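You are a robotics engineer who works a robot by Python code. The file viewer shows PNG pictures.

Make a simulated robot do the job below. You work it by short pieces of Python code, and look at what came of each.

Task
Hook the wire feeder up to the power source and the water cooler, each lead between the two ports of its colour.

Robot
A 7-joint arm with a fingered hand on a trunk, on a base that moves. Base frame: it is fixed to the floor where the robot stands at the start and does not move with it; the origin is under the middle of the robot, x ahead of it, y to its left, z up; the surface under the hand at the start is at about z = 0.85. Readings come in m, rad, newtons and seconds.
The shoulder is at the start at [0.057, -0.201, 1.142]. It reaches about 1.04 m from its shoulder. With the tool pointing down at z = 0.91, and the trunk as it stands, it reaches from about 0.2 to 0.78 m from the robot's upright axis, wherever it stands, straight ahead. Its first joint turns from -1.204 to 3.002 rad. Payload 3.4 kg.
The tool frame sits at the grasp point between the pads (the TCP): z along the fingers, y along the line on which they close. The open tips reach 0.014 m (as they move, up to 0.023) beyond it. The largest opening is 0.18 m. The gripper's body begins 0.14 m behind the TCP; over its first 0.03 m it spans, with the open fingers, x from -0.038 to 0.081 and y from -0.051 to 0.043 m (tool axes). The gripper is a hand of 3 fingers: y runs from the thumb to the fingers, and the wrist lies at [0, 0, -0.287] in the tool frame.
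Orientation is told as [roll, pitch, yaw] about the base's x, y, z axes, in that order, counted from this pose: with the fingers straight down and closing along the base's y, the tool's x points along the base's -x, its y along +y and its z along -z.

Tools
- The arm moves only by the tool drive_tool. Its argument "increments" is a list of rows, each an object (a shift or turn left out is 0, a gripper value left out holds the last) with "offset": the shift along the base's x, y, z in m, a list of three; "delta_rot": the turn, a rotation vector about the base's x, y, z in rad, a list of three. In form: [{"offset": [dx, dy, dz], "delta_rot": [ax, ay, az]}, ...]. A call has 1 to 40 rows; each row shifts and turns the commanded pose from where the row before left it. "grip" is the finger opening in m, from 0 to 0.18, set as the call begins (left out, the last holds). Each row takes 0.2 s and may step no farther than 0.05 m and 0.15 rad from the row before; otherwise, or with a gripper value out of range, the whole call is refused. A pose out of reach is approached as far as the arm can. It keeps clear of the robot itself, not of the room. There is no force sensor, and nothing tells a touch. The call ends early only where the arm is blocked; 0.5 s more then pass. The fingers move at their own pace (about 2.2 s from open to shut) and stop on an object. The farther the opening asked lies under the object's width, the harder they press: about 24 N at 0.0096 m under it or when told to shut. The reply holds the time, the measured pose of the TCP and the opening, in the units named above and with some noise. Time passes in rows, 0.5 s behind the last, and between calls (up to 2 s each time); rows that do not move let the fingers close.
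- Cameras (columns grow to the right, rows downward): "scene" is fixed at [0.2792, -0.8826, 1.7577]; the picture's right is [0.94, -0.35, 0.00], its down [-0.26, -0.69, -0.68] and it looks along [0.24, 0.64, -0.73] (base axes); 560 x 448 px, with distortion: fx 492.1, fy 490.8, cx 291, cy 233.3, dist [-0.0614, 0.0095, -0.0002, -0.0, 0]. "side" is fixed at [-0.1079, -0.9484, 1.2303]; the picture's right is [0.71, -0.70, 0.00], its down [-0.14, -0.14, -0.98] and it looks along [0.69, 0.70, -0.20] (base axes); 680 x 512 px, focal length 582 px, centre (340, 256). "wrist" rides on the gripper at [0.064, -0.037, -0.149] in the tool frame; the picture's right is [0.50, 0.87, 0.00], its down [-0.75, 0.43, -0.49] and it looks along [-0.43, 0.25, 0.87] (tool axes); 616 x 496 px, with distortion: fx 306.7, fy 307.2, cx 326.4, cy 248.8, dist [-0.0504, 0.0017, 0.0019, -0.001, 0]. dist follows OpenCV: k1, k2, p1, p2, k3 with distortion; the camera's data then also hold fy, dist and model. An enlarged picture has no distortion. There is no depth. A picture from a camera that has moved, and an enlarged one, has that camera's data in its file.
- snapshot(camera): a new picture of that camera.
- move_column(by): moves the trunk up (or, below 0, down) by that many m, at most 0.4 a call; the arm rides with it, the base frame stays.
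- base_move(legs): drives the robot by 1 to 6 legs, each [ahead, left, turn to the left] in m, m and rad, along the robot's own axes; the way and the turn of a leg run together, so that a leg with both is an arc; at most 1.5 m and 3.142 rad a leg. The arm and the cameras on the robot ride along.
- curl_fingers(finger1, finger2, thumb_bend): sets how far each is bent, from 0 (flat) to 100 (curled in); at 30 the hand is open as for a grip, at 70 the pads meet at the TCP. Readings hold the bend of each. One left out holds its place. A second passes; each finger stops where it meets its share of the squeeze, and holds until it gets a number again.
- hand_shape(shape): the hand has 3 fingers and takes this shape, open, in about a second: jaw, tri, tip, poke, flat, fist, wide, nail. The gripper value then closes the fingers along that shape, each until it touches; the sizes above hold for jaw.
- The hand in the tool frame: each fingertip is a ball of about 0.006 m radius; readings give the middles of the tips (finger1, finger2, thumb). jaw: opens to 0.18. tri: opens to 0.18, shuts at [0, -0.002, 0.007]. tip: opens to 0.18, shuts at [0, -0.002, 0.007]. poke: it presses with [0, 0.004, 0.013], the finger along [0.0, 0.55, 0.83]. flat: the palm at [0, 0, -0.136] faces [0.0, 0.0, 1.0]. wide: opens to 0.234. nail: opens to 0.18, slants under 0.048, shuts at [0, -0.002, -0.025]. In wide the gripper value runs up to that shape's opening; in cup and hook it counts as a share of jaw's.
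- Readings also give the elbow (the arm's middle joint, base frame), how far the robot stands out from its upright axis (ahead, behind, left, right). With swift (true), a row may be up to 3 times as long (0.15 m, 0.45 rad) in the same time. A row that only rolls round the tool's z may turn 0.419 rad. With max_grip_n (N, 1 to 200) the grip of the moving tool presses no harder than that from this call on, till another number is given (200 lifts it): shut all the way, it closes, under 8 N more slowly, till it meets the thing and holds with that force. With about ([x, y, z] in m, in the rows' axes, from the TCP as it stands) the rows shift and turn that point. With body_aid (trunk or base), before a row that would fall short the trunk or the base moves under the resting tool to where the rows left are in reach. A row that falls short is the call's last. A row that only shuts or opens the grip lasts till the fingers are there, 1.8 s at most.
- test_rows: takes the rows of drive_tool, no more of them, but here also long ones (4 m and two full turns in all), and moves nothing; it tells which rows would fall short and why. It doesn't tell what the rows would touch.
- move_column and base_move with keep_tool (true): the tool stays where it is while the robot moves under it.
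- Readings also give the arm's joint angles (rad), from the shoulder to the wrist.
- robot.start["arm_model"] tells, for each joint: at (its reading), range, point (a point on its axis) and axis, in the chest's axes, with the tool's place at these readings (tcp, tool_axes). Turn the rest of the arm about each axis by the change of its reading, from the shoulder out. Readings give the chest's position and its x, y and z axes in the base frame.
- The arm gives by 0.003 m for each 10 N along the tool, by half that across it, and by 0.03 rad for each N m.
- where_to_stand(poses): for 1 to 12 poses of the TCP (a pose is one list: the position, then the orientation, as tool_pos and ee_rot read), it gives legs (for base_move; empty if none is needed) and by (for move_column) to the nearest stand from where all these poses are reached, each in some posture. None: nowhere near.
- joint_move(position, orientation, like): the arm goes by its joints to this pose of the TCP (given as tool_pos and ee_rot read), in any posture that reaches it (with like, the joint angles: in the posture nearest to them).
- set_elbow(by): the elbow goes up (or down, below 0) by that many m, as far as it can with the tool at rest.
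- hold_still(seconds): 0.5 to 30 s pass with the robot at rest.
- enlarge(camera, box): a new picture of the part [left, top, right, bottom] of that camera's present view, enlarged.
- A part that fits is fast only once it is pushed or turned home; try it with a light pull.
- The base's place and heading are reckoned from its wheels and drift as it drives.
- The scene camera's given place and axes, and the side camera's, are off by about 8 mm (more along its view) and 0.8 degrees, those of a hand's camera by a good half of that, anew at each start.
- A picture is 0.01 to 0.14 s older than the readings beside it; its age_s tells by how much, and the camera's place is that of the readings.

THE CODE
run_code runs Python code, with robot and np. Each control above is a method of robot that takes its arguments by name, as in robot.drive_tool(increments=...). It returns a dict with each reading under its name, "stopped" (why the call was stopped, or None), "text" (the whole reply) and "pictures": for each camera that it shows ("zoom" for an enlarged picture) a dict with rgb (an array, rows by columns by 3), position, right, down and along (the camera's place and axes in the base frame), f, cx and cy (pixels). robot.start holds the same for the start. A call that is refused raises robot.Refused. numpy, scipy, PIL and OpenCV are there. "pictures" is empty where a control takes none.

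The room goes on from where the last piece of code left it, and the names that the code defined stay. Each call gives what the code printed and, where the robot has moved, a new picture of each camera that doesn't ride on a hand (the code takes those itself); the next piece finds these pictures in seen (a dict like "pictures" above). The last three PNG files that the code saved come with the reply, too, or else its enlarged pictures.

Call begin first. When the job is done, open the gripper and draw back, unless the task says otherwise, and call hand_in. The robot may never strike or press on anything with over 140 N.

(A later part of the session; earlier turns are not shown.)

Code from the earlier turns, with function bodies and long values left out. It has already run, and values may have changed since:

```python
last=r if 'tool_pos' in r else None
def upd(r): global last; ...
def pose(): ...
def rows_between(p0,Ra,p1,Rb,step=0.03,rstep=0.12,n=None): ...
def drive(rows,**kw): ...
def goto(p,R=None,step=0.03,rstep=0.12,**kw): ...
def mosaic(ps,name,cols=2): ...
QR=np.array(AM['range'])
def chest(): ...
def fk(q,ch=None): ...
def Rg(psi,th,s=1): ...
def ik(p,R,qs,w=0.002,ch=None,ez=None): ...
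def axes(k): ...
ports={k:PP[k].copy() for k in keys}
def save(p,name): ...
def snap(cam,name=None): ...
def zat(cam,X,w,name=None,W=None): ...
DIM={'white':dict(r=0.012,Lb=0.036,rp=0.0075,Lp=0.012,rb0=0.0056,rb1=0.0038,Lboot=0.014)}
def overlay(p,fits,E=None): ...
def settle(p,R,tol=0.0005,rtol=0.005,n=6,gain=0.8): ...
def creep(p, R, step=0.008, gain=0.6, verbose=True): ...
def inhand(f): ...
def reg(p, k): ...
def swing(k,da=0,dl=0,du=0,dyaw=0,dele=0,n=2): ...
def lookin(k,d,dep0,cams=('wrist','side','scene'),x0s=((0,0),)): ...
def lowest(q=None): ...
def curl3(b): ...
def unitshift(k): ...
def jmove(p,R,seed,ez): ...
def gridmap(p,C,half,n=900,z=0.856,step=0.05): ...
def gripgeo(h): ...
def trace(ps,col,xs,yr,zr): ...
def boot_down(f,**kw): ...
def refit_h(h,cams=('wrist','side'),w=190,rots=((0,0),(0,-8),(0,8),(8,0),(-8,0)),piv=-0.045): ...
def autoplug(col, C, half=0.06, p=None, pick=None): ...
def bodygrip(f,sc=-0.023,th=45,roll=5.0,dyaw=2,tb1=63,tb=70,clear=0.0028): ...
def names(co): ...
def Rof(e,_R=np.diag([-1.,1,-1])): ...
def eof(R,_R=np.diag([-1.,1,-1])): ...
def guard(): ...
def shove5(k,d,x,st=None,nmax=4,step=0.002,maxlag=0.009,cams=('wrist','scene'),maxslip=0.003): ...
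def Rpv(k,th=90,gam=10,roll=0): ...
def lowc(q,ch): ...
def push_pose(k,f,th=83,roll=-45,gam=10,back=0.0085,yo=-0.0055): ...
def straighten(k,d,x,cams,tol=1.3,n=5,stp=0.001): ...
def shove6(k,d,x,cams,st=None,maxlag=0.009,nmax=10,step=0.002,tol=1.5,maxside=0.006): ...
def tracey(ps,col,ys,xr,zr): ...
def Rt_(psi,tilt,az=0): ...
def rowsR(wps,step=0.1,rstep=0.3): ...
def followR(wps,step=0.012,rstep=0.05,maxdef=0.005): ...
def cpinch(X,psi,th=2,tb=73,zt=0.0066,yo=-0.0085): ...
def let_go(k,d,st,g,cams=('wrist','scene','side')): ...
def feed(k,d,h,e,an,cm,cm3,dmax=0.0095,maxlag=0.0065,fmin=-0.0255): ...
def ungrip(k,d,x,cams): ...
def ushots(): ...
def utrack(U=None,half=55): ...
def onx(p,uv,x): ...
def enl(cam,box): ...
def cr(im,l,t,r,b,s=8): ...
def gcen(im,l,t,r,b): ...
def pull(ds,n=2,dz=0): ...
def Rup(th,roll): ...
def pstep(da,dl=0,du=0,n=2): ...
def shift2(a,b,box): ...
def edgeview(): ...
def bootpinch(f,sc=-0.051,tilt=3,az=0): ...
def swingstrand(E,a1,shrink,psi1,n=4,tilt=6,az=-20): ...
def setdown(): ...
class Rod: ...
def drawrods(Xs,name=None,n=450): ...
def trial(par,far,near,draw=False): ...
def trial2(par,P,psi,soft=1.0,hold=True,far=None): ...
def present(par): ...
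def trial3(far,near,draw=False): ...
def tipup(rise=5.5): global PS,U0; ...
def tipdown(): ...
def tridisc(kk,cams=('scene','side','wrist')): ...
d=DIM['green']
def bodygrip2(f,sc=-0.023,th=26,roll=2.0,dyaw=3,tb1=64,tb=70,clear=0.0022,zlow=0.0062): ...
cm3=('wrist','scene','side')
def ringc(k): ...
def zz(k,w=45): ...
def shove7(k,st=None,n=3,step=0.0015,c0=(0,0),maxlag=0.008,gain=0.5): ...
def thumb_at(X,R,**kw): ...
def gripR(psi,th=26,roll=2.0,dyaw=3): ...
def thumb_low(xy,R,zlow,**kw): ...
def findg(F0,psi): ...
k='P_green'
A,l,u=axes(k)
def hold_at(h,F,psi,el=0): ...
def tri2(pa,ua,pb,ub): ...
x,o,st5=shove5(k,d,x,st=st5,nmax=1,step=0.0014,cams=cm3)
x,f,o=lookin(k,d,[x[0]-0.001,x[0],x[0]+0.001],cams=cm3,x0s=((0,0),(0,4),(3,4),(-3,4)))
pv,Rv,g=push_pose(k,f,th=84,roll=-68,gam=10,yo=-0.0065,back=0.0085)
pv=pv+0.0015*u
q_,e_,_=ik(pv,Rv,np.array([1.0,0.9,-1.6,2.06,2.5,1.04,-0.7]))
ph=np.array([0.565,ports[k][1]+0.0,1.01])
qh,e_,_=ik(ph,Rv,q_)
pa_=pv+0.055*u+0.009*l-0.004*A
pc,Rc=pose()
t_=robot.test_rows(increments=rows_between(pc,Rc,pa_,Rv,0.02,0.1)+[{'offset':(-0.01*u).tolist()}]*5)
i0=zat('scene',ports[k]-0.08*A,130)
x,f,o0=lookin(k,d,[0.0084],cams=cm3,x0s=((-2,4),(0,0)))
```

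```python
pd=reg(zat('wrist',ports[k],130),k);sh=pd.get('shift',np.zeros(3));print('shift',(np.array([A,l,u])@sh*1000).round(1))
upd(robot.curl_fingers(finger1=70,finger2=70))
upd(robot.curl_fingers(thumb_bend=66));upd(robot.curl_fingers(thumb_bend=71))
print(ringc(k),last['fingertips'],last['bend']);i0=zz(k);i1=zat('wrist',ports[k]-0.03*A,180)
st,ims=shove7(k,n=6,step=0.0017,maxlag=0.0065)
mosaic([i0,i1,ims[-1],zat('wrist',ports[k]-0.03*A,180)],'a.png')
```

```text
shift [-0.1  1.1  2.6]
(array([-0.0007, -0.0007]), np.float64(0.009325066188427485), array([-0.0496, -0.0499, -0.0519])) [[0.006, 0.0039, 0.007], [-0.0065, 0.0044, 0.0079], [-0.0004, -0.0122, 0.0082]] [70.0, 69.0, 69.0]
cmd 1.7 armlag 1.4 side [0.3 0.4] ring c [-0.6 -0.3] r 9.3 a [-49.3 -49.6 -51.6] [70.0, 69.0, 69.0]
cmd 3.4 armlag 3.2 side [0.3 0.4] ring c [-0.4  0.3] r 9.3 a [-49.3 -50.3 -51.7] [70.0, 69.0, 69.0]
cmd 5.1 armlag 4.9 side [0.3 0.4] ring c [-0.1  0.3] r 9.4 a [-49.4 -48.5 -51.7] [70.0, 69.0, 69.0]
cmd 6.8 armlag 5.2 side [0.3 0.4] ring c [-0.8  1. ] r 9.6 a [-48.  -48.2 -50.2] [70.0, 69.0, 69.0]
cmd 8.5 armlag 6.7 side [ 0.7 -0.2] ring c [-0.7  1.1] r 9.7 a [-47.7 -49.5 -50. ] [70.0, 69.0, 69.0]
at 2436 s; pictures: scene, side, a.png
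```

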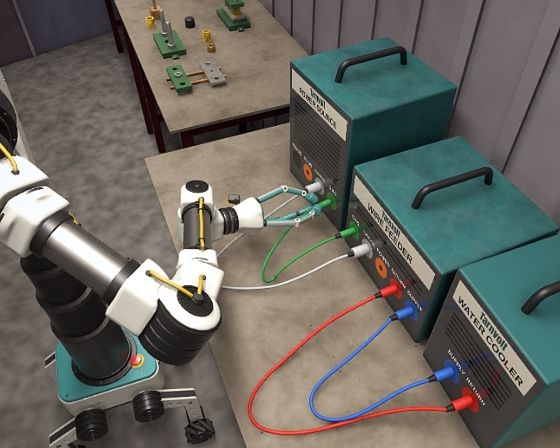

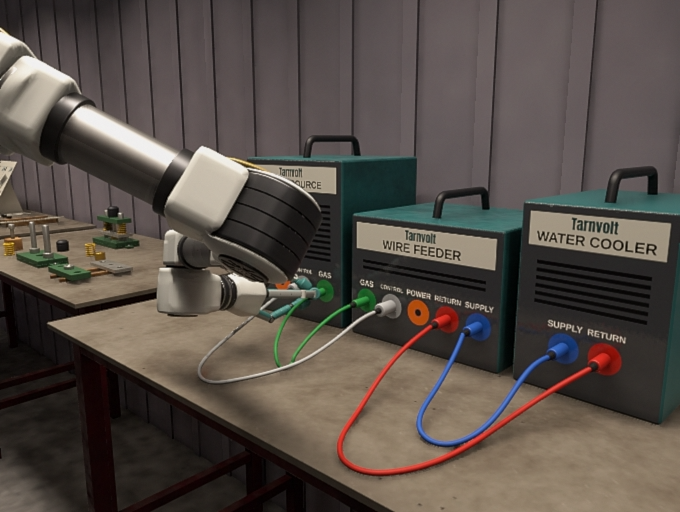

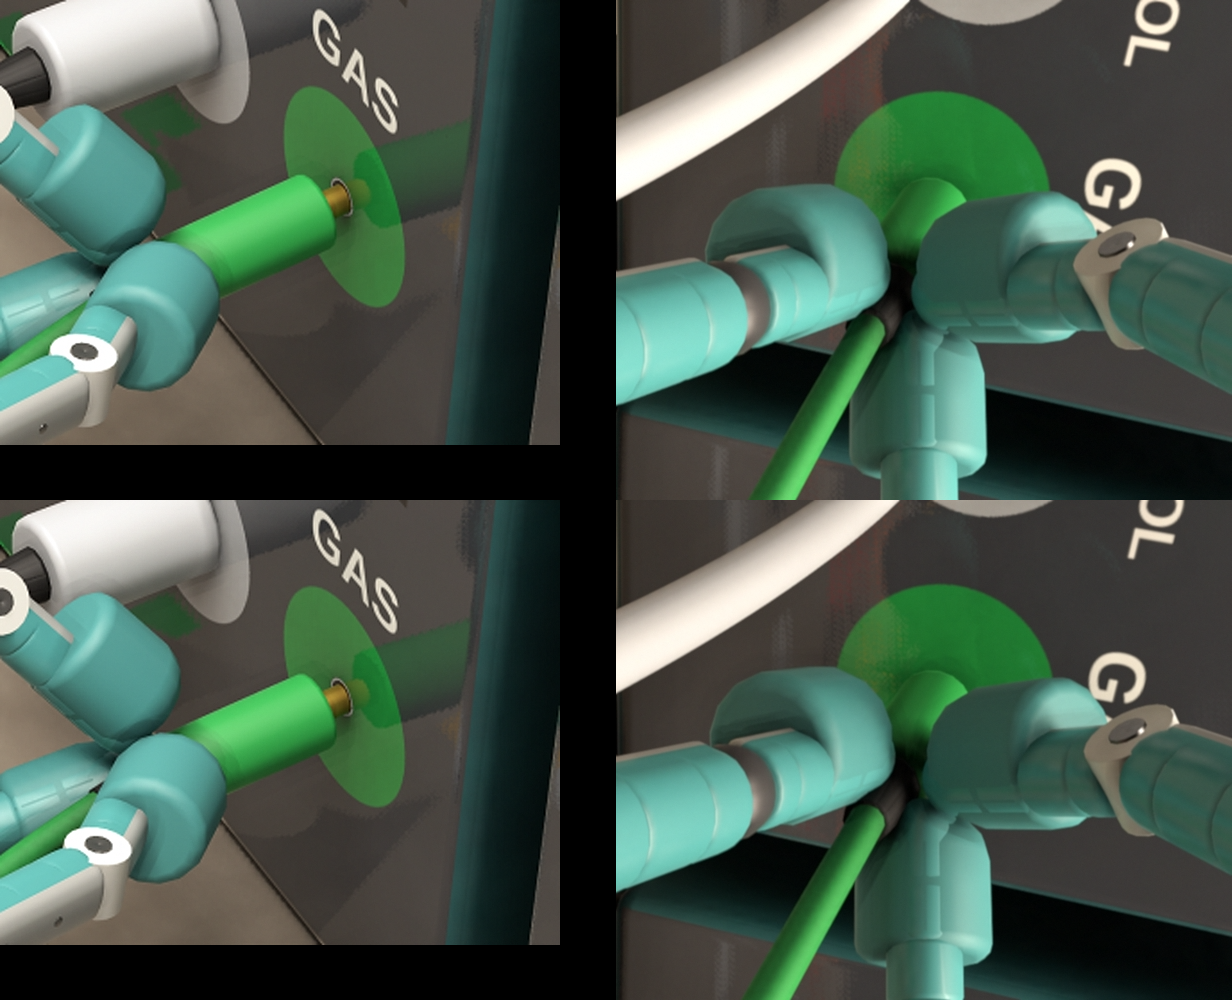

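```python
def ideal(k,d,dep,cams=('wrist','scene','side')):
    A,l,u=axes(k);fi=dict(F=ports[k]-(d['Lp']-dep)*A,a=A,d=d);out=[]
    for c_ in cams:
        if c_=='wrist':
            W=snap('wrist');pd=reg(zat('wrist',ports[k],130,W=W),k);pz=zat('wrist',ports[k]-0.035*A,130,W=W);pz['position']=pz['position']+pd.get('shift',0)
        else: pz=zat(c_,ports[k]-0.025*A,{'side':70,'scene':50}[c_])
        out.append(overlay(pz,[fi]))
    return out
mosaic(ideal(k,d,0.0084),'a.png')
```

```text
at 2436 s; pictures: a.png
```

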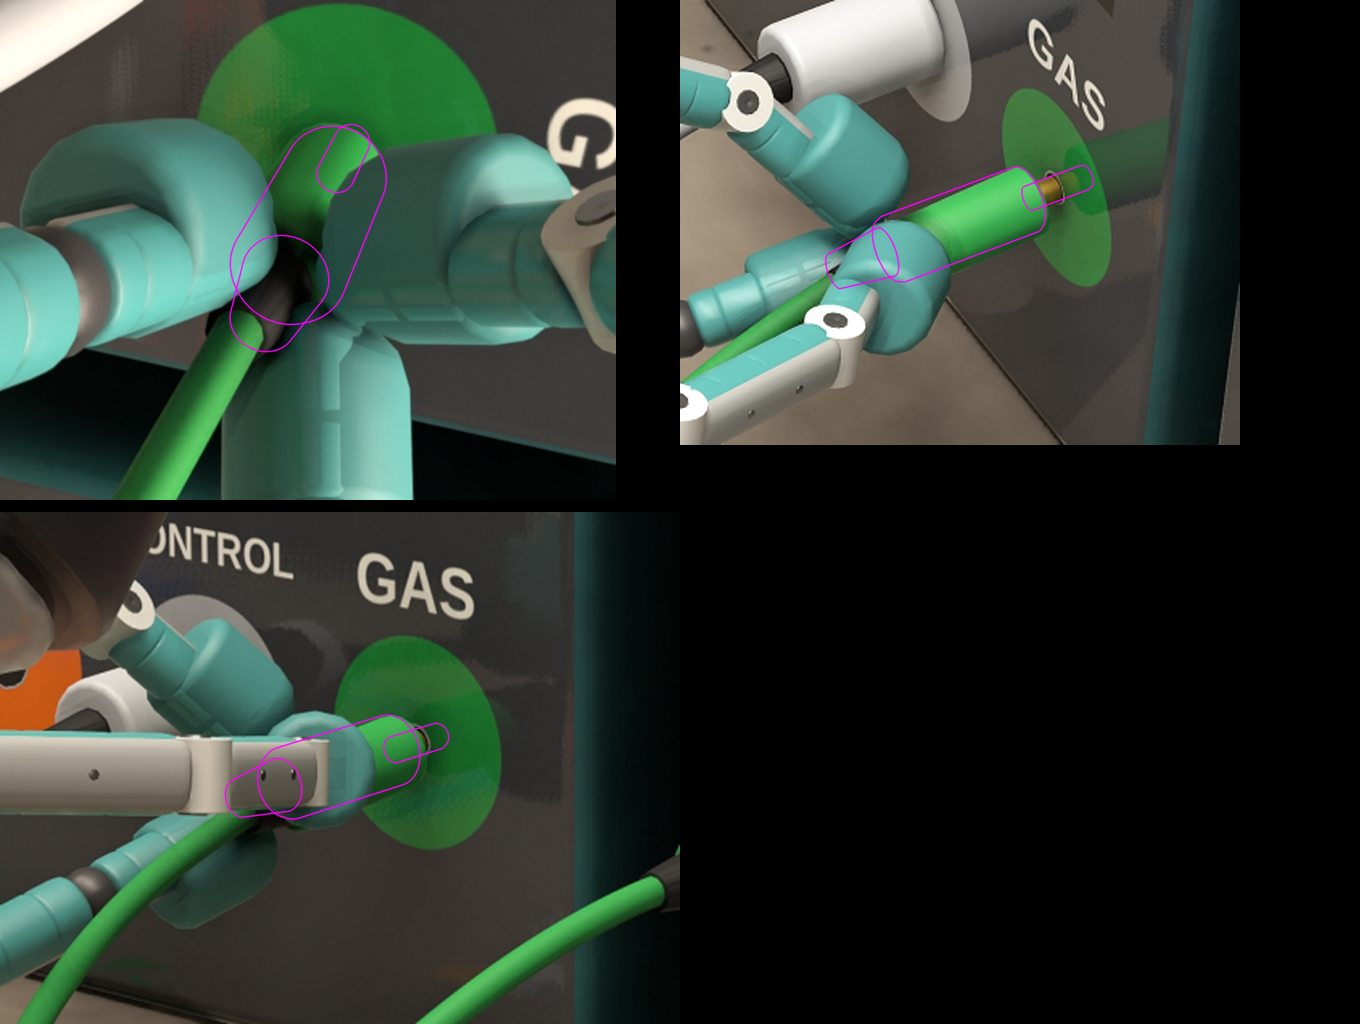

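```python
st,ims=shove7(k,st=st,n=3,step=0.0,c0=(0.0003,0.0036),maxlag=0.009)
mosaic(ideal(k,d,0.0095),'a.png')
```

```text
cmd 8.5 armlag 6.7 side [1.2 1. ] ring c [2.4 0.6] r 9.5 a [-47.8 -47.2 -49. ] [70.0, 69.0, 69.0]
cmd 8.5 armlag 6.7 side [0.5 1.9] ring c [2.1 0.7] r 9.5 a [-47.7 -47.2 -48.9] [70.0, 69.0, 69.0]
cmd 8.5 armlag 6.9 side [-0.2  3. ] ring c [2.7 2.1] r 9.7 a [-48.  -47.1 -48.6] [70.0, 69.0, 69.0]
at 2438 s; pictures: scene, side, a.png
```

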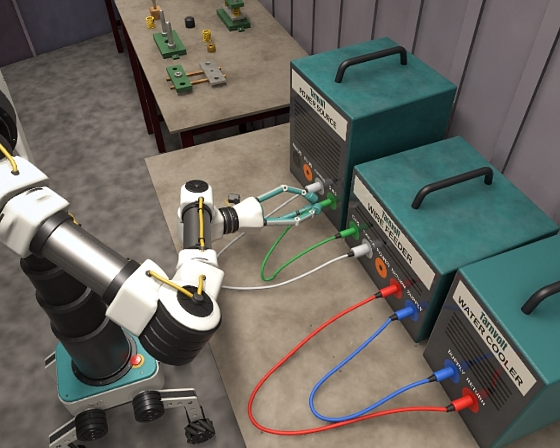

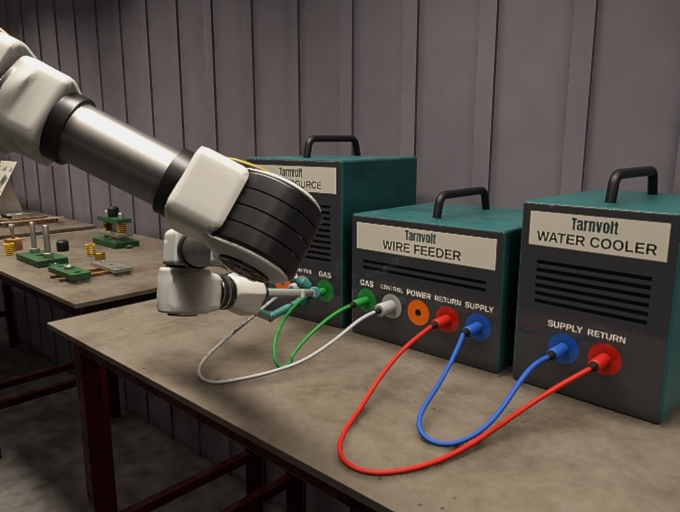

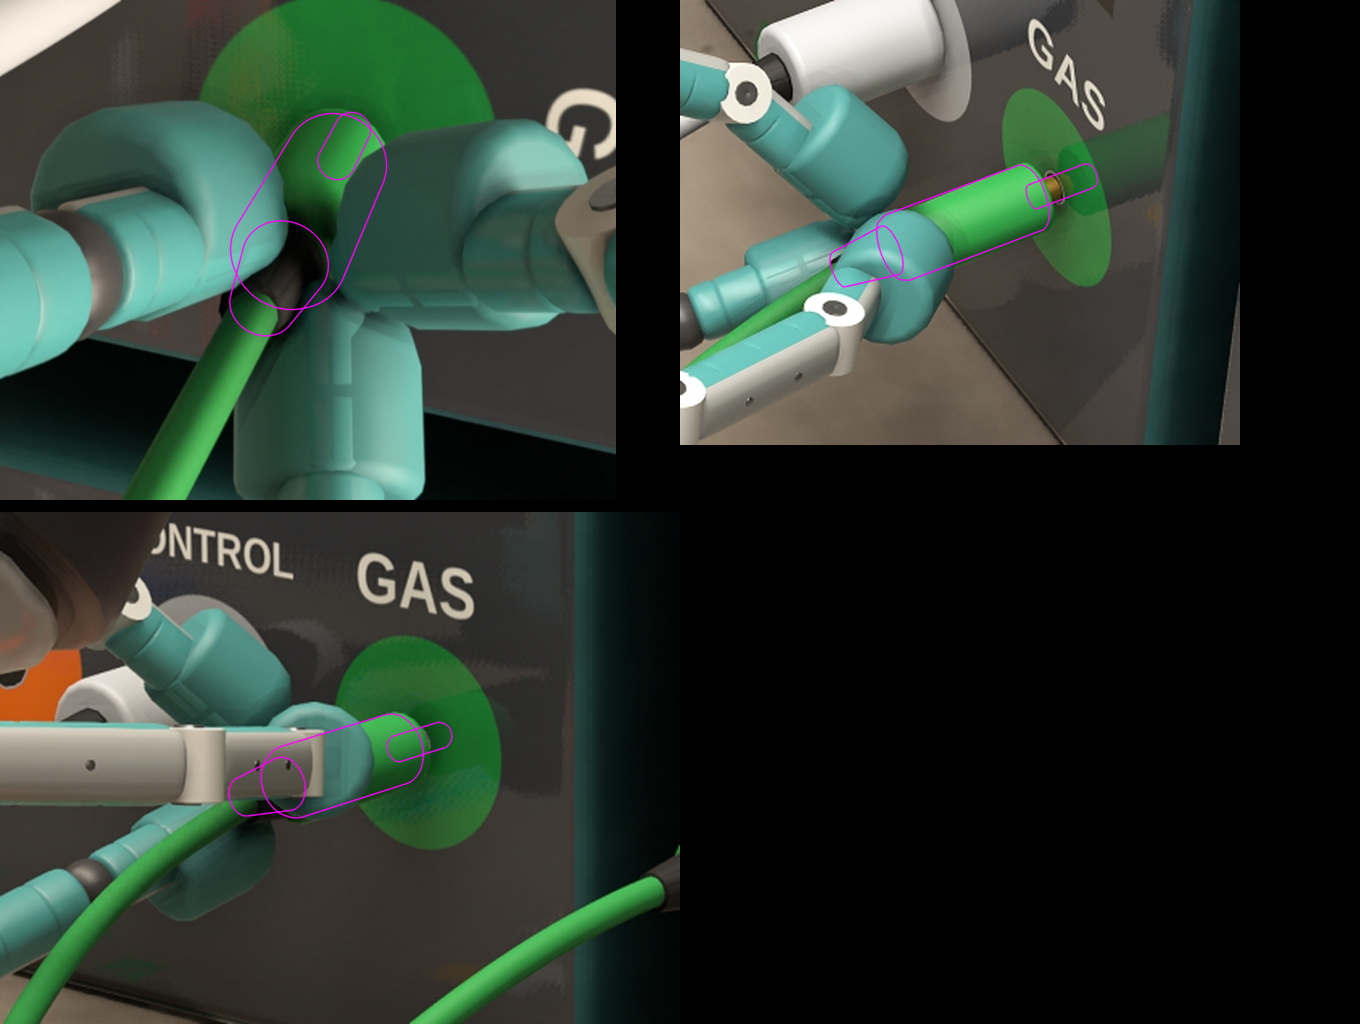

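```python
st,ims=shove7(k,st=st,n=4,step=0.0014,c0=(0.0022,0.0033),maxlag=0.0098)
mosaic(ideal(k,d,0.0155)+ims[-1:],'a.png')
```

```text
cmd 9.9 armlag 6.5 side [-0.5  3.6] ring c [1.4 1.8] r 9.7 a [-46.2 -45.2 -46.7] [70.0, 70.0, 69.0]
cmd 11.3 armlag 7.5 side [-0.1  4.3] ring c [1.4 2. ] r 9.7 a [-45.8 -44.8 -46.3] [70.0, 70.0, 69.0]
cmd 12.7 armlag 7.3 side [0.4 5. ] ring c [1.5 4.2] r 10.1 a [-44.1 -46.5 -45.5] [70.0, 69.0, 69.0]
cmd 14.1 armlag 7.4 side [0.7 4.5] ring c [1.9 5.1] r 9.4 a [-42.8 -43.5 -43.9] [70.0, 70.0, 69.0]
at 2441 s; pictures: scene, side, a.png
```

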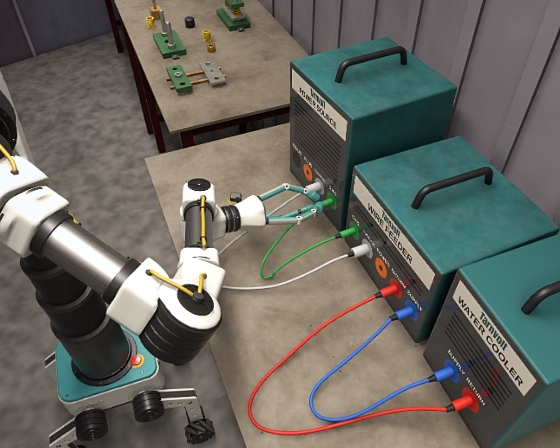

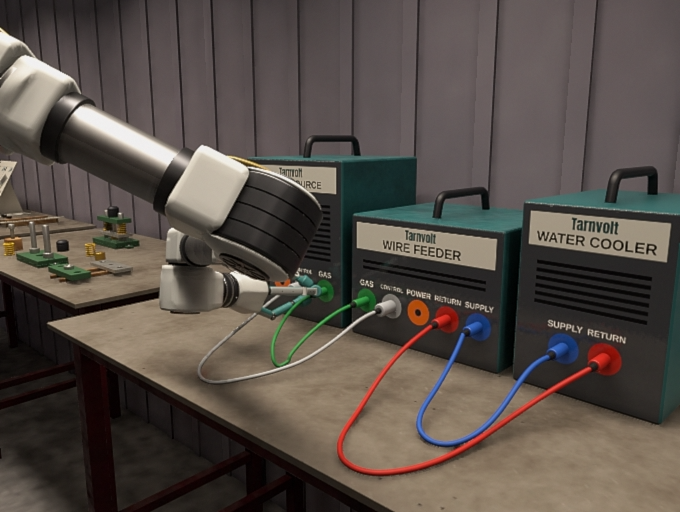

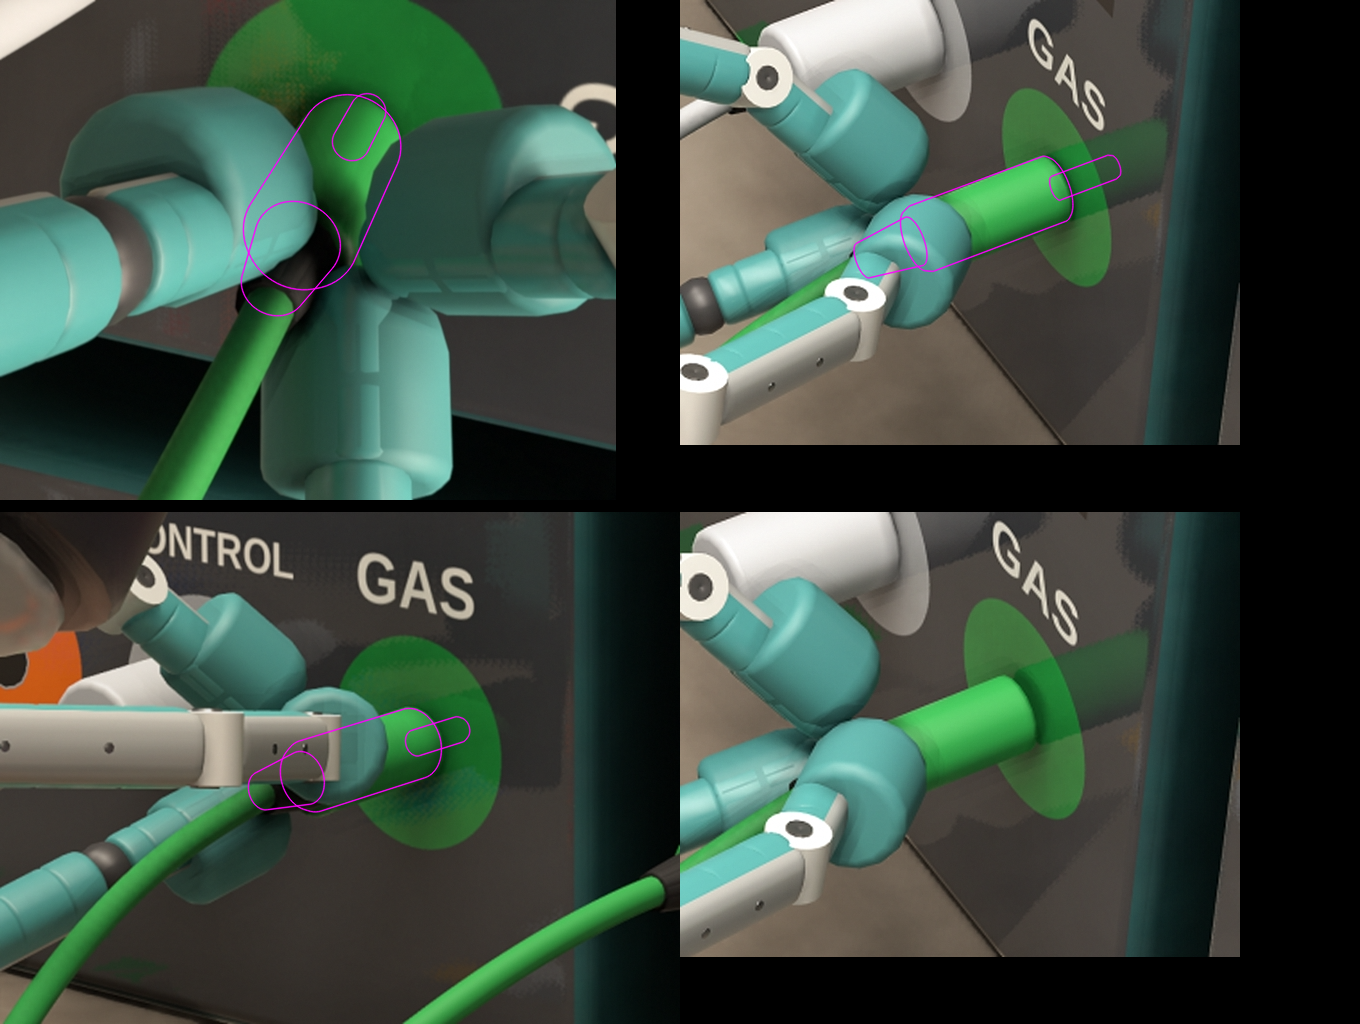

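```python
st,ims=shove7(k,st=st,n=2,step=0.0013,c0=(0.0022,0.0045),maxlag=0.0098)
mosaic(ims+ideal(k,d,0.0155,cams=('scene','wrist')),'a.png')
```

```text
cmd 15.4 armlag 7.9 side [0.7 4.5] ring c [2.9 5. ] r 9.6 a [-42.  -41.8 -43.1] [70.0, 70.0, 69.0]
cmd 16.7 armlag 9.0 side [0.4 4.2] ring c [3.3 5. ] r 9.5 a [-41.9 -42.  -42.9] [70.0, 70.0, 69.0]
at 2442 s; pictures: scene, side, a.png
```

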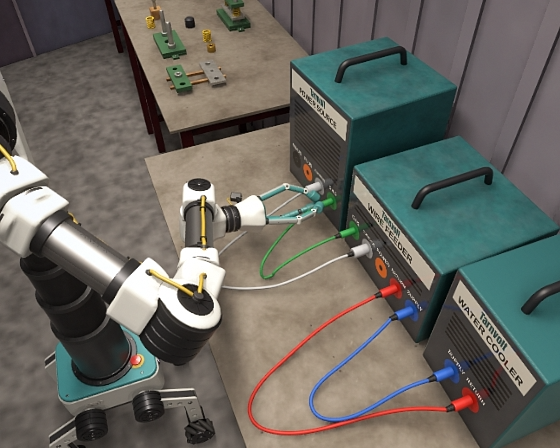

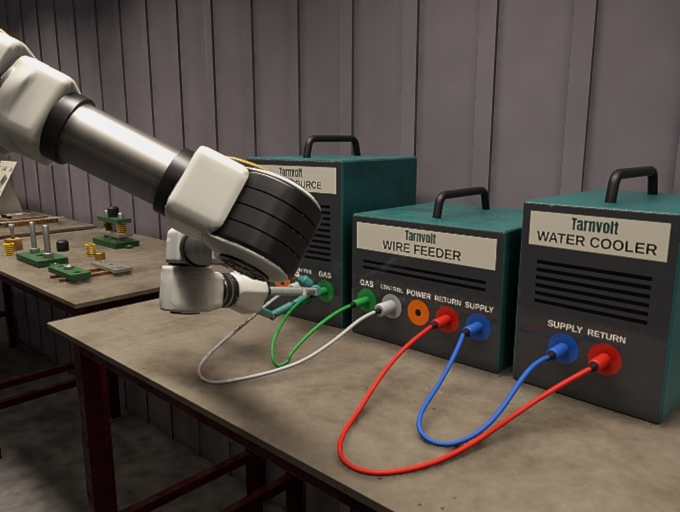

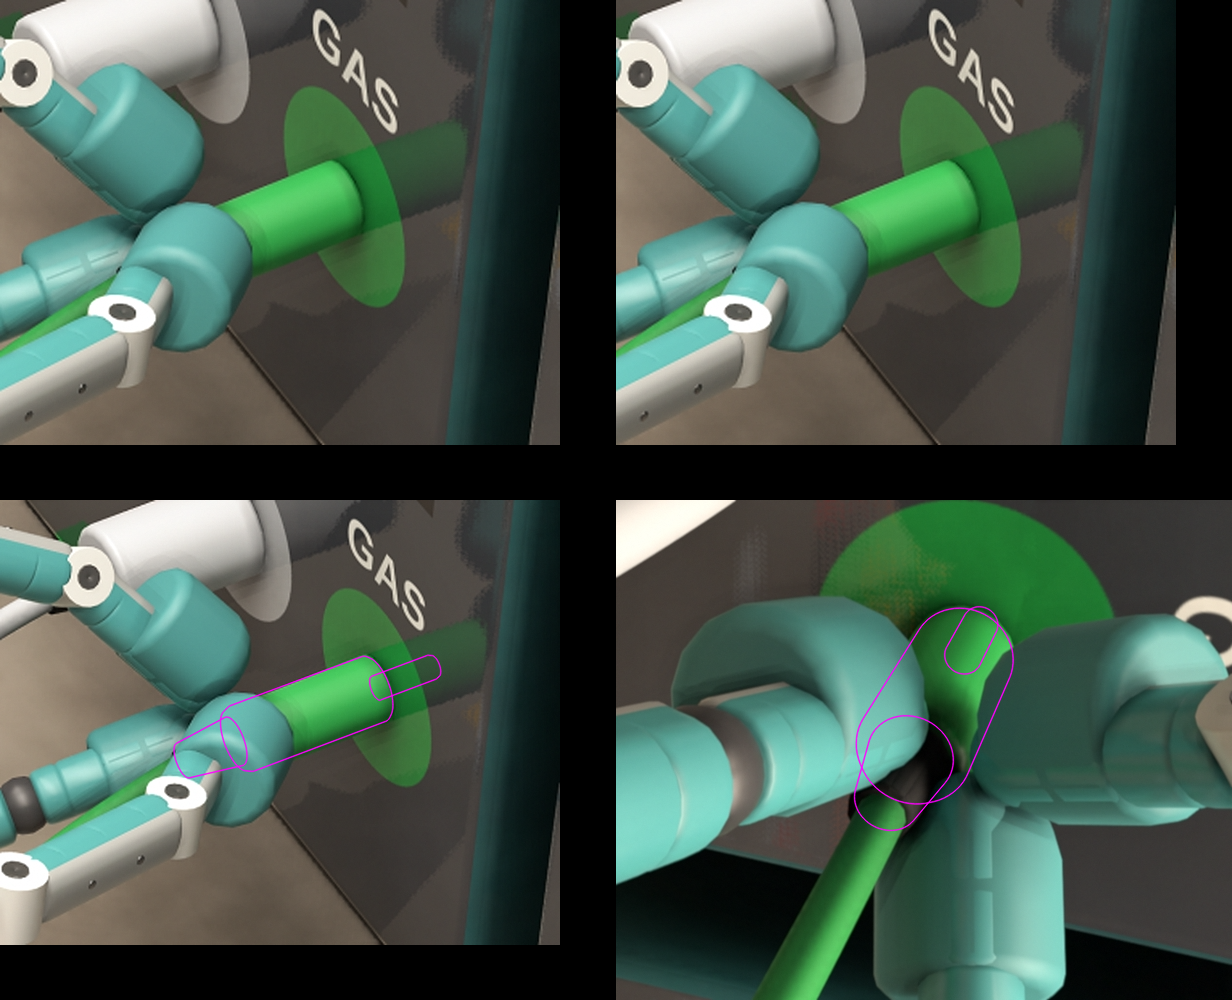

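```python
swing(k,da=-(st['lag']-0.003),du=-0.0015,n=3)
upd(robot.curl_fingers(thumb_bend=61));upd(robot.curl_fingers(finger1=61,finger2=61))
swing(k,da=-0.010,dl=0.008,du=-0.002,n=3)
drive([{'offset':(-0.002*A+0.012*u).tolist()}]*7)
for kk,col in (('P_green','green'),('F_green','green'),('P_white','white'),('F_white','white')):
    x_,f_,o_=lookin(kk,DIM[col],[DIM[col]['Lp']-0.001,DIM[col]['Lp']],cams=('scene','side'))
print('unit shift',unitshift(k))
mosaic([zat('scene',(ports['P_green']+ports['P_white'])/2-[0.02,0,0],75),zat('side',(ports['P_green']+ports['P_white'])/2-[0.02,0,0],90)],'a.png')
```

```text
depth 15.5 of 15.5 yaw -1.2 el 1.2 off -0.0 -0.1 score 161 tips [[-60.4, 24.1, 109.9], [-63.9, -18.6, 93.1], [-70.2, 18.6, 64.7]]
depth 15.0 of 15.5 yaw -0.6 el 0.7 off -0.1 -0.5 score 155 tips [[-64.7, 128.8, 110.1], [-65.3, 85.9, 93.2], [-74.0, 122.7, 64.9]]
depth 11.5 of 11.9 yaw 0.1 el 1.1 off 0.1 0.3 score 118 tips [[-60.4, -35.9, 109.8], [-63.8, -78.6, 92.9], [-70.1, -41.4, 64.6]]
depth 11.3 of 11.9 yaw -0.1 el 1.1 off 0.2 0.3 score 213 tips [[-64.8, 188.7, 110.4], [-65.4, 145.8, 93.6], [-74.1, 182.6, 65.2]]
unit shift [-0.1  0.7 -0.2]
at 2449 s; pictures: scene, side, a.png
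```

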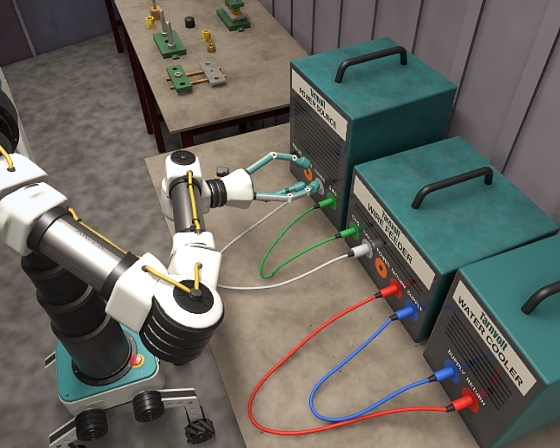

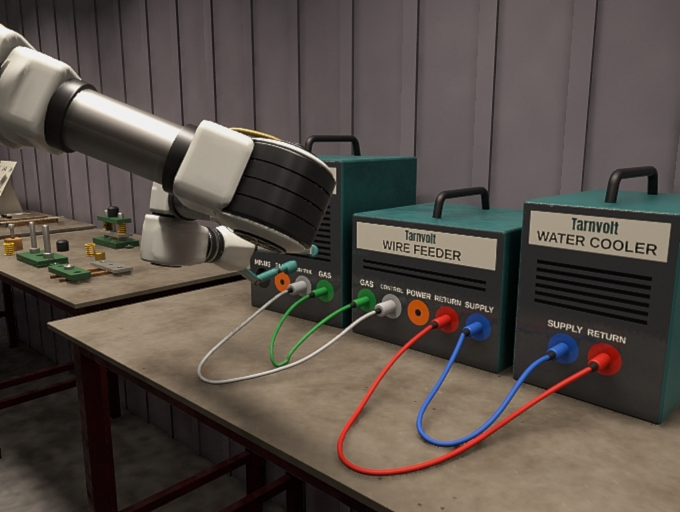

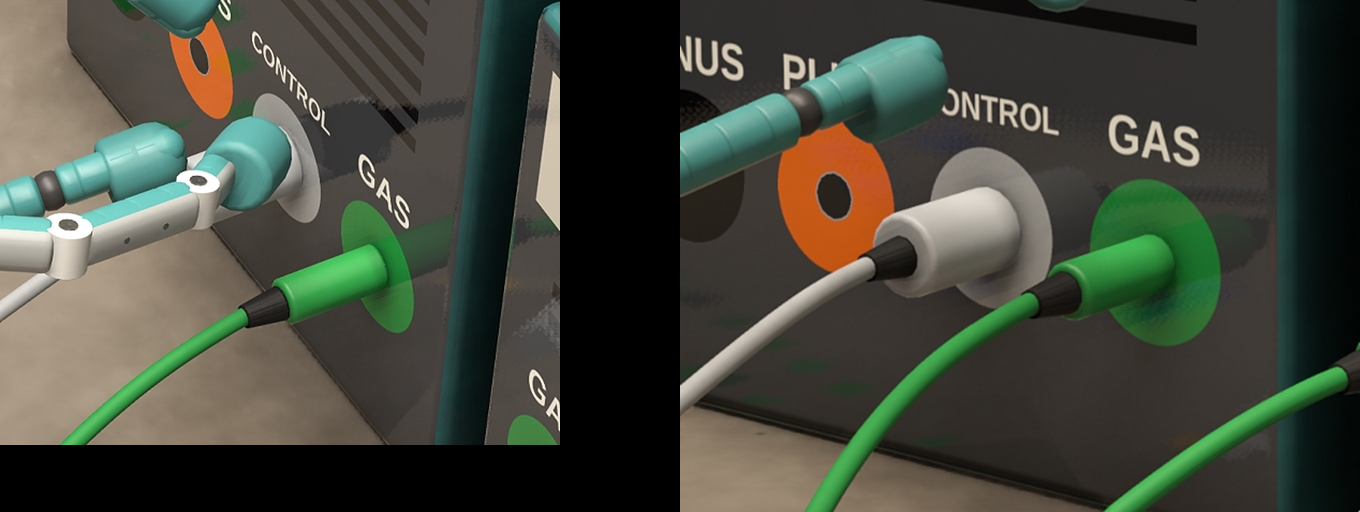

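```python
goto([0.55,-0.15,1.06],step=0.03)
jmove([0.50,-0.22,1.08],Rg(10,20),[0.7,1.0,-0.7,2.3,0.9,-1.6,2.3],1.17)
upd(robot.curl_fingers(finger1=70,finger2=70,thumb_bend=57.5))
print({kk:last[kk] for kk in last if kk not in ('pictures','text')})
print(robot.start['arm_model'])
mosaic([robot.enlarge(camera='scene',box=[0,200,310,448])['pictures']['zoom']],'a.png')
```

```text
at [ 0.5511 -0.149   1.0568] err [ 0.0011  0.001  -0.0032] rot err 0.000 open 0.0315
jmove to [ 0.88  0.94 -0.69  2.41  1.17 -1.87  2.55] ik 0.0000 clear table 0.157 faces 0.116
[0.5002, -0.2193, 1.0796] [0.949, 0.991, -0.771, 2.428, 1.21, -1.81, 2.585] [0.224, -0.5082, 1.1948]
{'stopped': None, 'time': 2456.3, 'tool_pos': [0.5002, -0.2193, 1.0796], 'ee_rot': [-0.002, 0.346, -2.967], 'opening': 0.0249, 'shape': 'fingers', 'bend': [70.0, 70.0, 57.0], 'fingertips': [[0.0052, 0.004, 0.0072], [-0.0062, 0.0033, 0.0075], [-0.0006, -0.0362, 0.0071]], 'joint angles': [0.949, 0.991, -0.773, 2.428, 1.208, -1.812, 2.583], 'elbow': [0.224, -0.5082, 1.1948], 'trunk travel left (down, up)': [-0.416, 0.126], 'robot x, y, heading': [-0.0001, -0.0028, 0.001], 'stands out': [0.536, 0.256, 0.238, 0.596], 'chest position': [0.0061, -0.0071, 1.3101], 'chest axes': [[0.9999, 0.0001, -0.0127], [0.0, 1.0, 0.0047], [0.0127, -0.0047, 0.9999]]}
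{'at': [2.14134, -0.0089, -1.27304, 1.10968, 1.87134, -2.01027, -0.31713], 'range': [[-1.15192, 2.96706], [-0.40143, 2.56563], [-2.56563, 2.56563], [0.03491, 2.51327], [-2.86234, 2.86234], [-2.00713, 2.00713], [-3.00197, 3.00197]], 'point': [[0.0153, -0.1244, 0.0004], [0.0153, -0.1993, 0.0005], [0.1122, -0.1982, 0.0632], [0.3329, -0.1649, 0.2173], [0.3849, -0.0805, 0.2815], [0.5016, 0.1068, 0.4001], [0.5088, 0.1066, 0.3456]], 'axis': [[-0.0002, -1.0, 0.0015], [0.5436, -0.0013, -0.8394], [0.8393, 0.0096, 0.5435], [-0.5175, -0.292, 0.8043], [0.2244, 0.8607, 0.457], [0.9419, -0.3119, 0.1248], [0.1306, -0.0021, -0.9914]], 'slides': [False, False, False, False, False, False, False], 'tcp': [0.5392, 0.1061, 0.1154], 'tool_axes': [[-0.9914, 0.0, -0.1306], [0.0003, 1.0, -0.0021], [0.1306, -0.0021, -0.9914]]}
at 2456 s; pictures: scene, side, a.png
```

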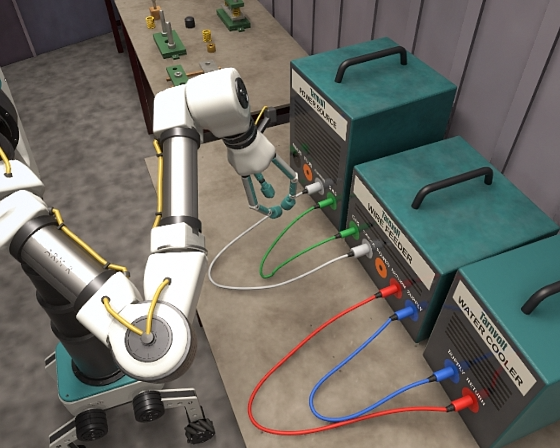

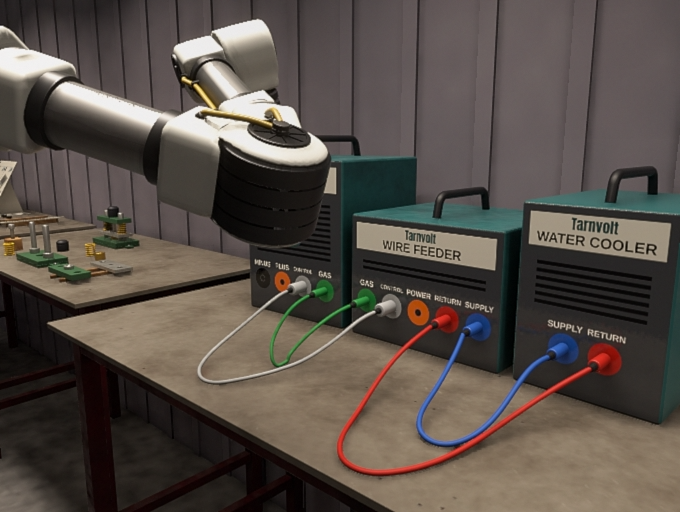

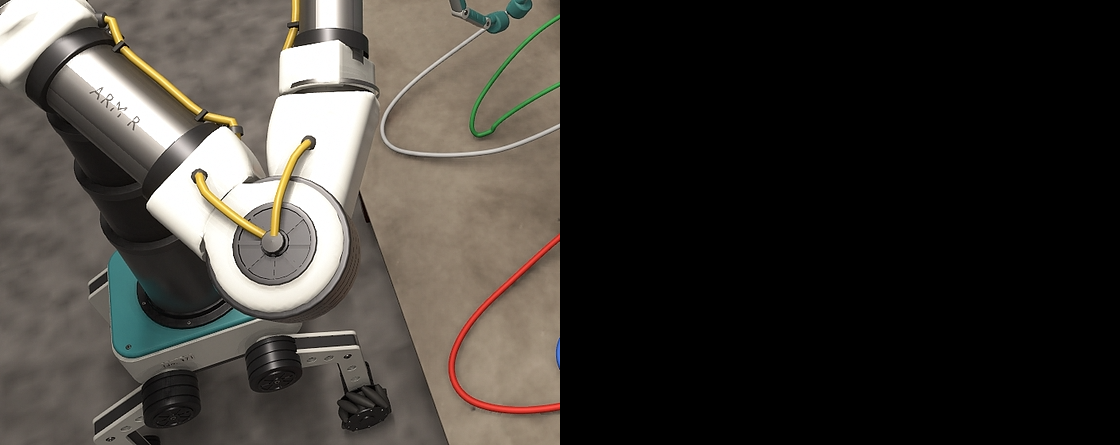

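```python
cp,cR=chest();rng=np.random.default_rng(1)
def iks(p,R,chz=None,n=25,seed=0):
    rng=np.random.default_rng(seed);cp,cR=chest();ch=(np.array([cp[0],cp[1],cp[2] if chz is None else chz]),cR);out=[]
    for i in range(n):
        q_,e_,pts=ik(np.array(p),R,rng.uniform(QR[:,0]*0.8,QR[:,1]*0.8),ch=ch,w=0.0005)
        if e_<0.002: out.append((q_,pts[3],np.min(np.minimum(q_-QR[:,0],QR[:,1]-q_))))
    return sorted(out,key=lambda t:-t[2])
for p_,R_,chz in (([0.10,-0.58,0.90],Rg(-60,0),None),([0.08,-0.52,0.012],Rg(-60,0),0.90),([0.08,-0.52,0.012],Rg(0,0),0.90)):
    print(p_)
    for q_,el_,m_ in iks(p_,R_,chz)[:7]: print('  ',q_.round(2),el_.round(2),round(m_,2))
print(robot.where_to_stand(poses=[[0.08,-0.52,0.012]+eof(Rg(-60,0)).tolist()])['text'])
```

```text
[0.1, -0.58, 0.9]
   [ 1.95  0.51  2.01  1.99 -1.65 -0.88  0.22] [ 0.33 -0.42  1.41] 0.52
   [ 1.55  0.36  1.89  1.99 -1.41 -1.3   0.24] [ 0.37 -0.37  1.29] 0.52
   [ 1.36  0.3   1.82  2.   -1.3  -1.49  0.28] [ 0.37 -0.35  1.22] 0.51
   [ 0.59  2.23 -1.64  2.   -1.25  0.57 -0.95] [-0.1  -0.53  1.48] 0.34
   [ 0.43  2.23 -1.59  2.01 -1.12  0.45 -1.04] [-0.06 -0.53  1.5 ] 0.33
   [ 0.35  2.24 -1.57  2.02 -1.04  0.4  -1.09] [-0.05 -0.53  1.51] 0.33
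   [ 0.05  2.27 -1.53  2.12 -0.41  0.17 -1.66] [ 0.01 -0.52  1.53] 0.29
[0.08, -0.52, 0.012]
   [-0.02  0.97 -1.54  0.96 -0.3   0.   -1.82] [ 0.02 -0.5   0.65] 0.93
   [-0.02  0.97 -1.53  1.02 -0.03 -0.05 -2.09] [ 0.01 -0.51  0.66] 0.92
   [-0.03  0.96 -1.5   0.92 -0.52  0.05 -1.61] [ 0.01 -0.5   0.65] 0.88
   [-0.12  0.94 -1.23  0.85 -1.03  0.17 -1.27] [-0.   -0.5   0.65] 0.81
   [-0.18  0.92 -1.09  0.83 -1.2   0.22 -1.2 ] [-0.01 -0.49  0.64] 0.8
   [-0.42  0.7  -0.23  0.83 -1.89  0.52 -1.18] [-0.07 -0.45  0.61] 0.73
   [-0.43  0.66 -0.14  0.83 -1.95  0.55 -1.2 ] [-0.08 -0.44  0.61] 0.72
[0.08, -0.52, 0.012]
   [-0.35  0.86 -0.82  1.17  0.71 -0.37  1.99] [-0.05 -0.48  0.64] 0.81
   [-0.25  0.88 -0.89  0.82 -1.39  0.28 -2.19] [-0.03 -0.49  0.64] 0.79
   [-0.47  0.66 -0.33  1.17  0.72 -0.58  1.57] [-0.1  -0.43  0.61] 0.68
   [-0.12  0.94 -1.25  0.85 -1.01  0.16 -2.33] [-0.   -0.5   0.65] 0.67
   [-0.09  0.95 -1.33  0.86 -0.89  0.13 -2.4 ] [ 0.01 -0.5   0.65] 0.6
   [-0.3   0.15  0.59  1.1   0.35 -0.95  0.82] [-0.07 -0.28  0.53] 0.55
   [-0.15  0.96 -1.27  1.13  0.48 -0.19  2.5 ] [-0.01 -0.5   0.65] 0.5
legs: [[-0.075, -0.225, 0.0]]
by: -0.4
at 2456 s; pictures: scene, side
```

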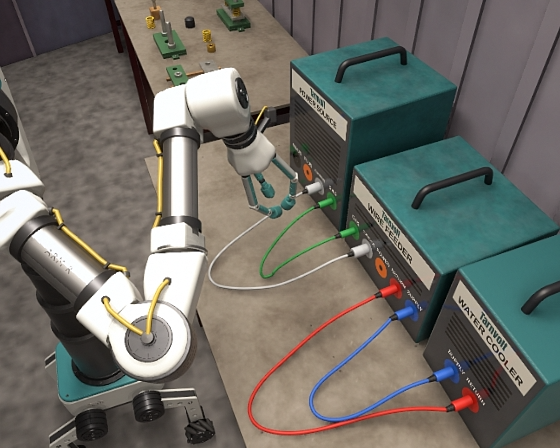

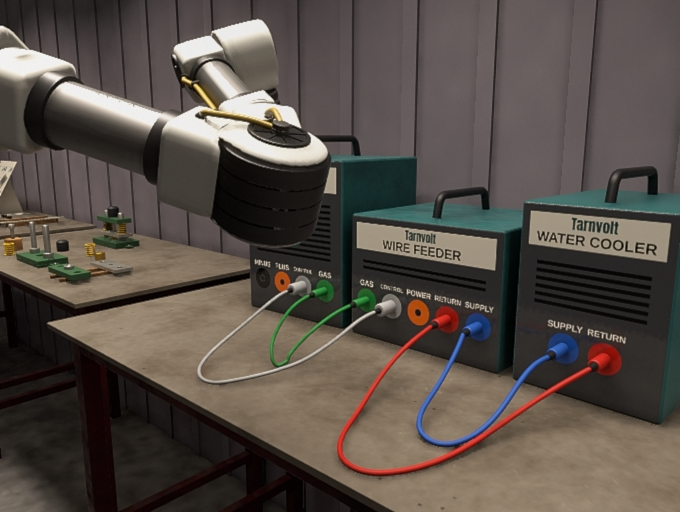

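```python
def trygo(p,R,step=0.04,rstep=0.12,**kw):
    pc,Rc=pose();t_=robot.test_rows(increments=rows_between(pc,Rc,np.array(p),R,step,rstep))
    if 'every row' not in t_['text']: print('NOT OK',t_['text']);return False
    goto(p,R,step=step,rstep=rstep,**kw);print('   q',last['joint angles'],'elbow',last['elbow']);return True
trygo([0.40,-0.45,1.03],Rg(0,10)) and trygo([0.22,-0.62,0.98],Rg(-10,0)) and trygo([0.10,-0.60,0.92],Rg(-10,0)) and trygo([0.10,-0.55,0.72],Rg(-10,0))
W=snap('wrist');save(W,'a.png');save(gridmap(W,[0.15,-0.48],0.32,n=900,z=0.005,step=0.1),'b.png')
```

```text
at [ 0.4016 -0.4511  1.032 ] err [ 0.0016 -0.0011  0.002 ] rot err 0.007 open 0.0247
   q [0.62, 1.775, -0.705, 2.365, 1.504, -1.253, 2.264] elbow [0.0104, -0.5815, 1.3731]
at [ 0.2221 -0.6189  0.9788] err [ 0.0021  0.0011 -0.0012] rot err 0.004 open 0.0247
   q [0.646, 2.159, -1.171, 2.19, 1.735, -0.963, 1.826] elbow [-0.0793, -0.5361, 1.4687]
at [ 0.0947 -0.6016  0.9214] err [-0.0053 -0.0016  0.0014] rot err 0.003 open 0.0247
   q [0.644, 2.311, -1.58, 2.339, 1.52, -0.632, 1.798] elbow [-0.119, -0.5089, 1.5024]
at [ 0.101  -0.55    0.7199] err [ 0.001   0.     -0.0001] rot err 0.005 open 0.0247
   q [0.88, 1.838, -2.203, 2.107, 0.623, -0.44, 2.581] elbow [-0.0494, -0.5803, 1.3461]
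at 2464 s; pictures: scene, side, a.png, b.png
```

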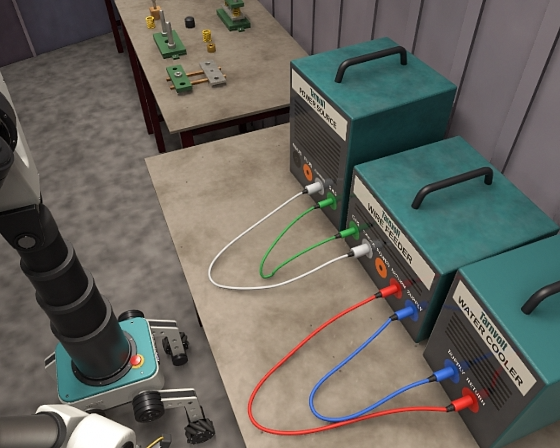

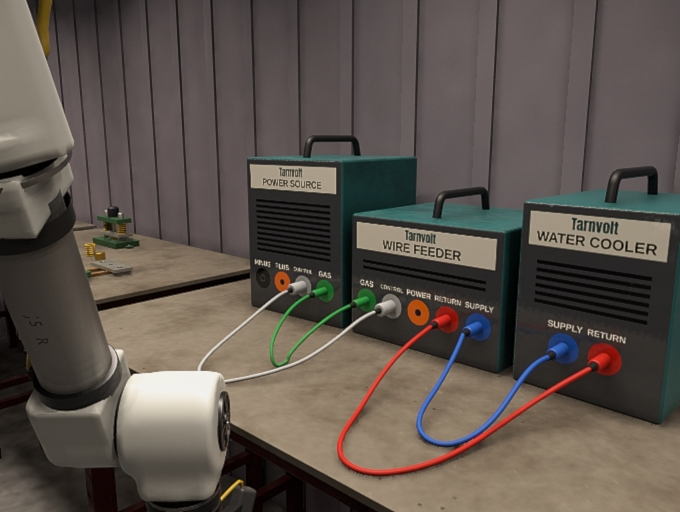

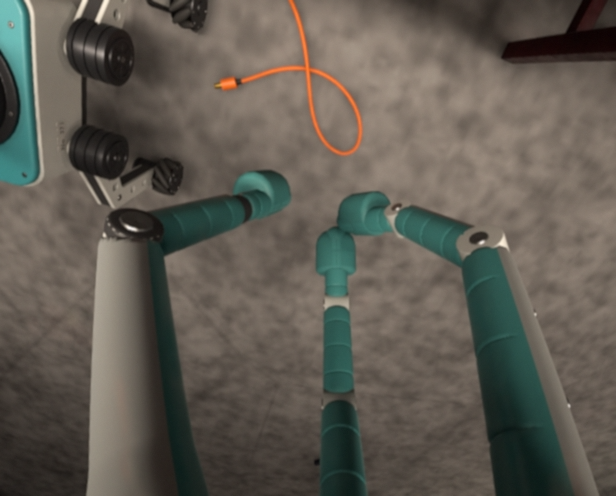

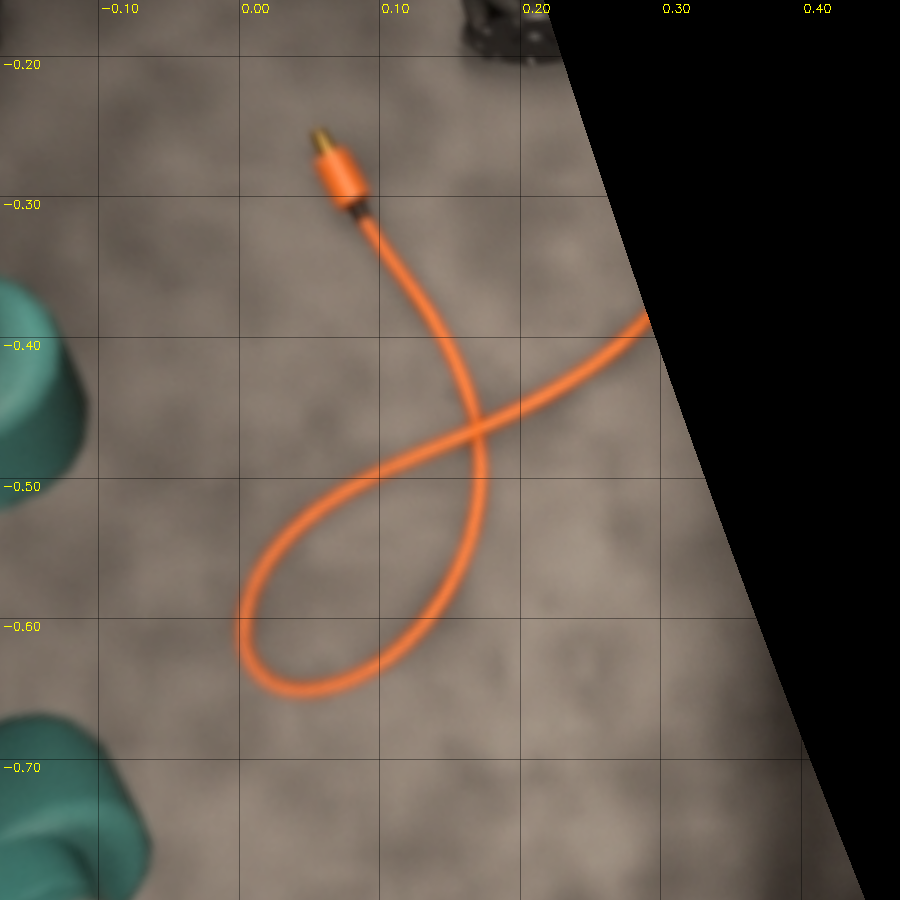

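```python
ok=trygo([0.10,-0.48,0.62],Rg(45,0)) and trygo([0.10,-0.42,0.58],Rg(100,0))
if ok:
    upd(robot.move_column(by=-0.2));print(last['tool_pos'],last['chest position'],last['chest axes'],last['elbow'],last['stopped'],last['stands out'])
W=snap('wrist');save(W,'a.png')
```

```text
at [ 0.1035 -0.4794  0.6187] err [ 0.0035  0.0006 -0.0013] rot err 0.003 open 0.0247
   q [0.744, 1.491, -2.311, 1.897, -0.017, -0.391, 2.426] elbow [0.0433, -0.5812, 1.2472]
at [ 0.0979 -0.4196  0.579 ] err [-0.0021  0.0004 -0.001 ] rot err 0.006 open 0.0247
   q [0.538, 1.316, -2.168, 1.84, -0.115, -0.494, 1.639] elbow [0.0678, -0.5697, 1.1992]
[0.0986, -0.4194, 0.3808] [0.0501, -0.0062, 1.1116] [[0.9863, 0.001, -0.1652], [0.0, 1.0, 0.0059], [0.1652, -0.0058, 0.9862]] [0.0463, -0.5695, 0.9942] None [0.26, 0.256, 0.238, 0.647]
at 2472 s; pictures: scene, side, a.png
```

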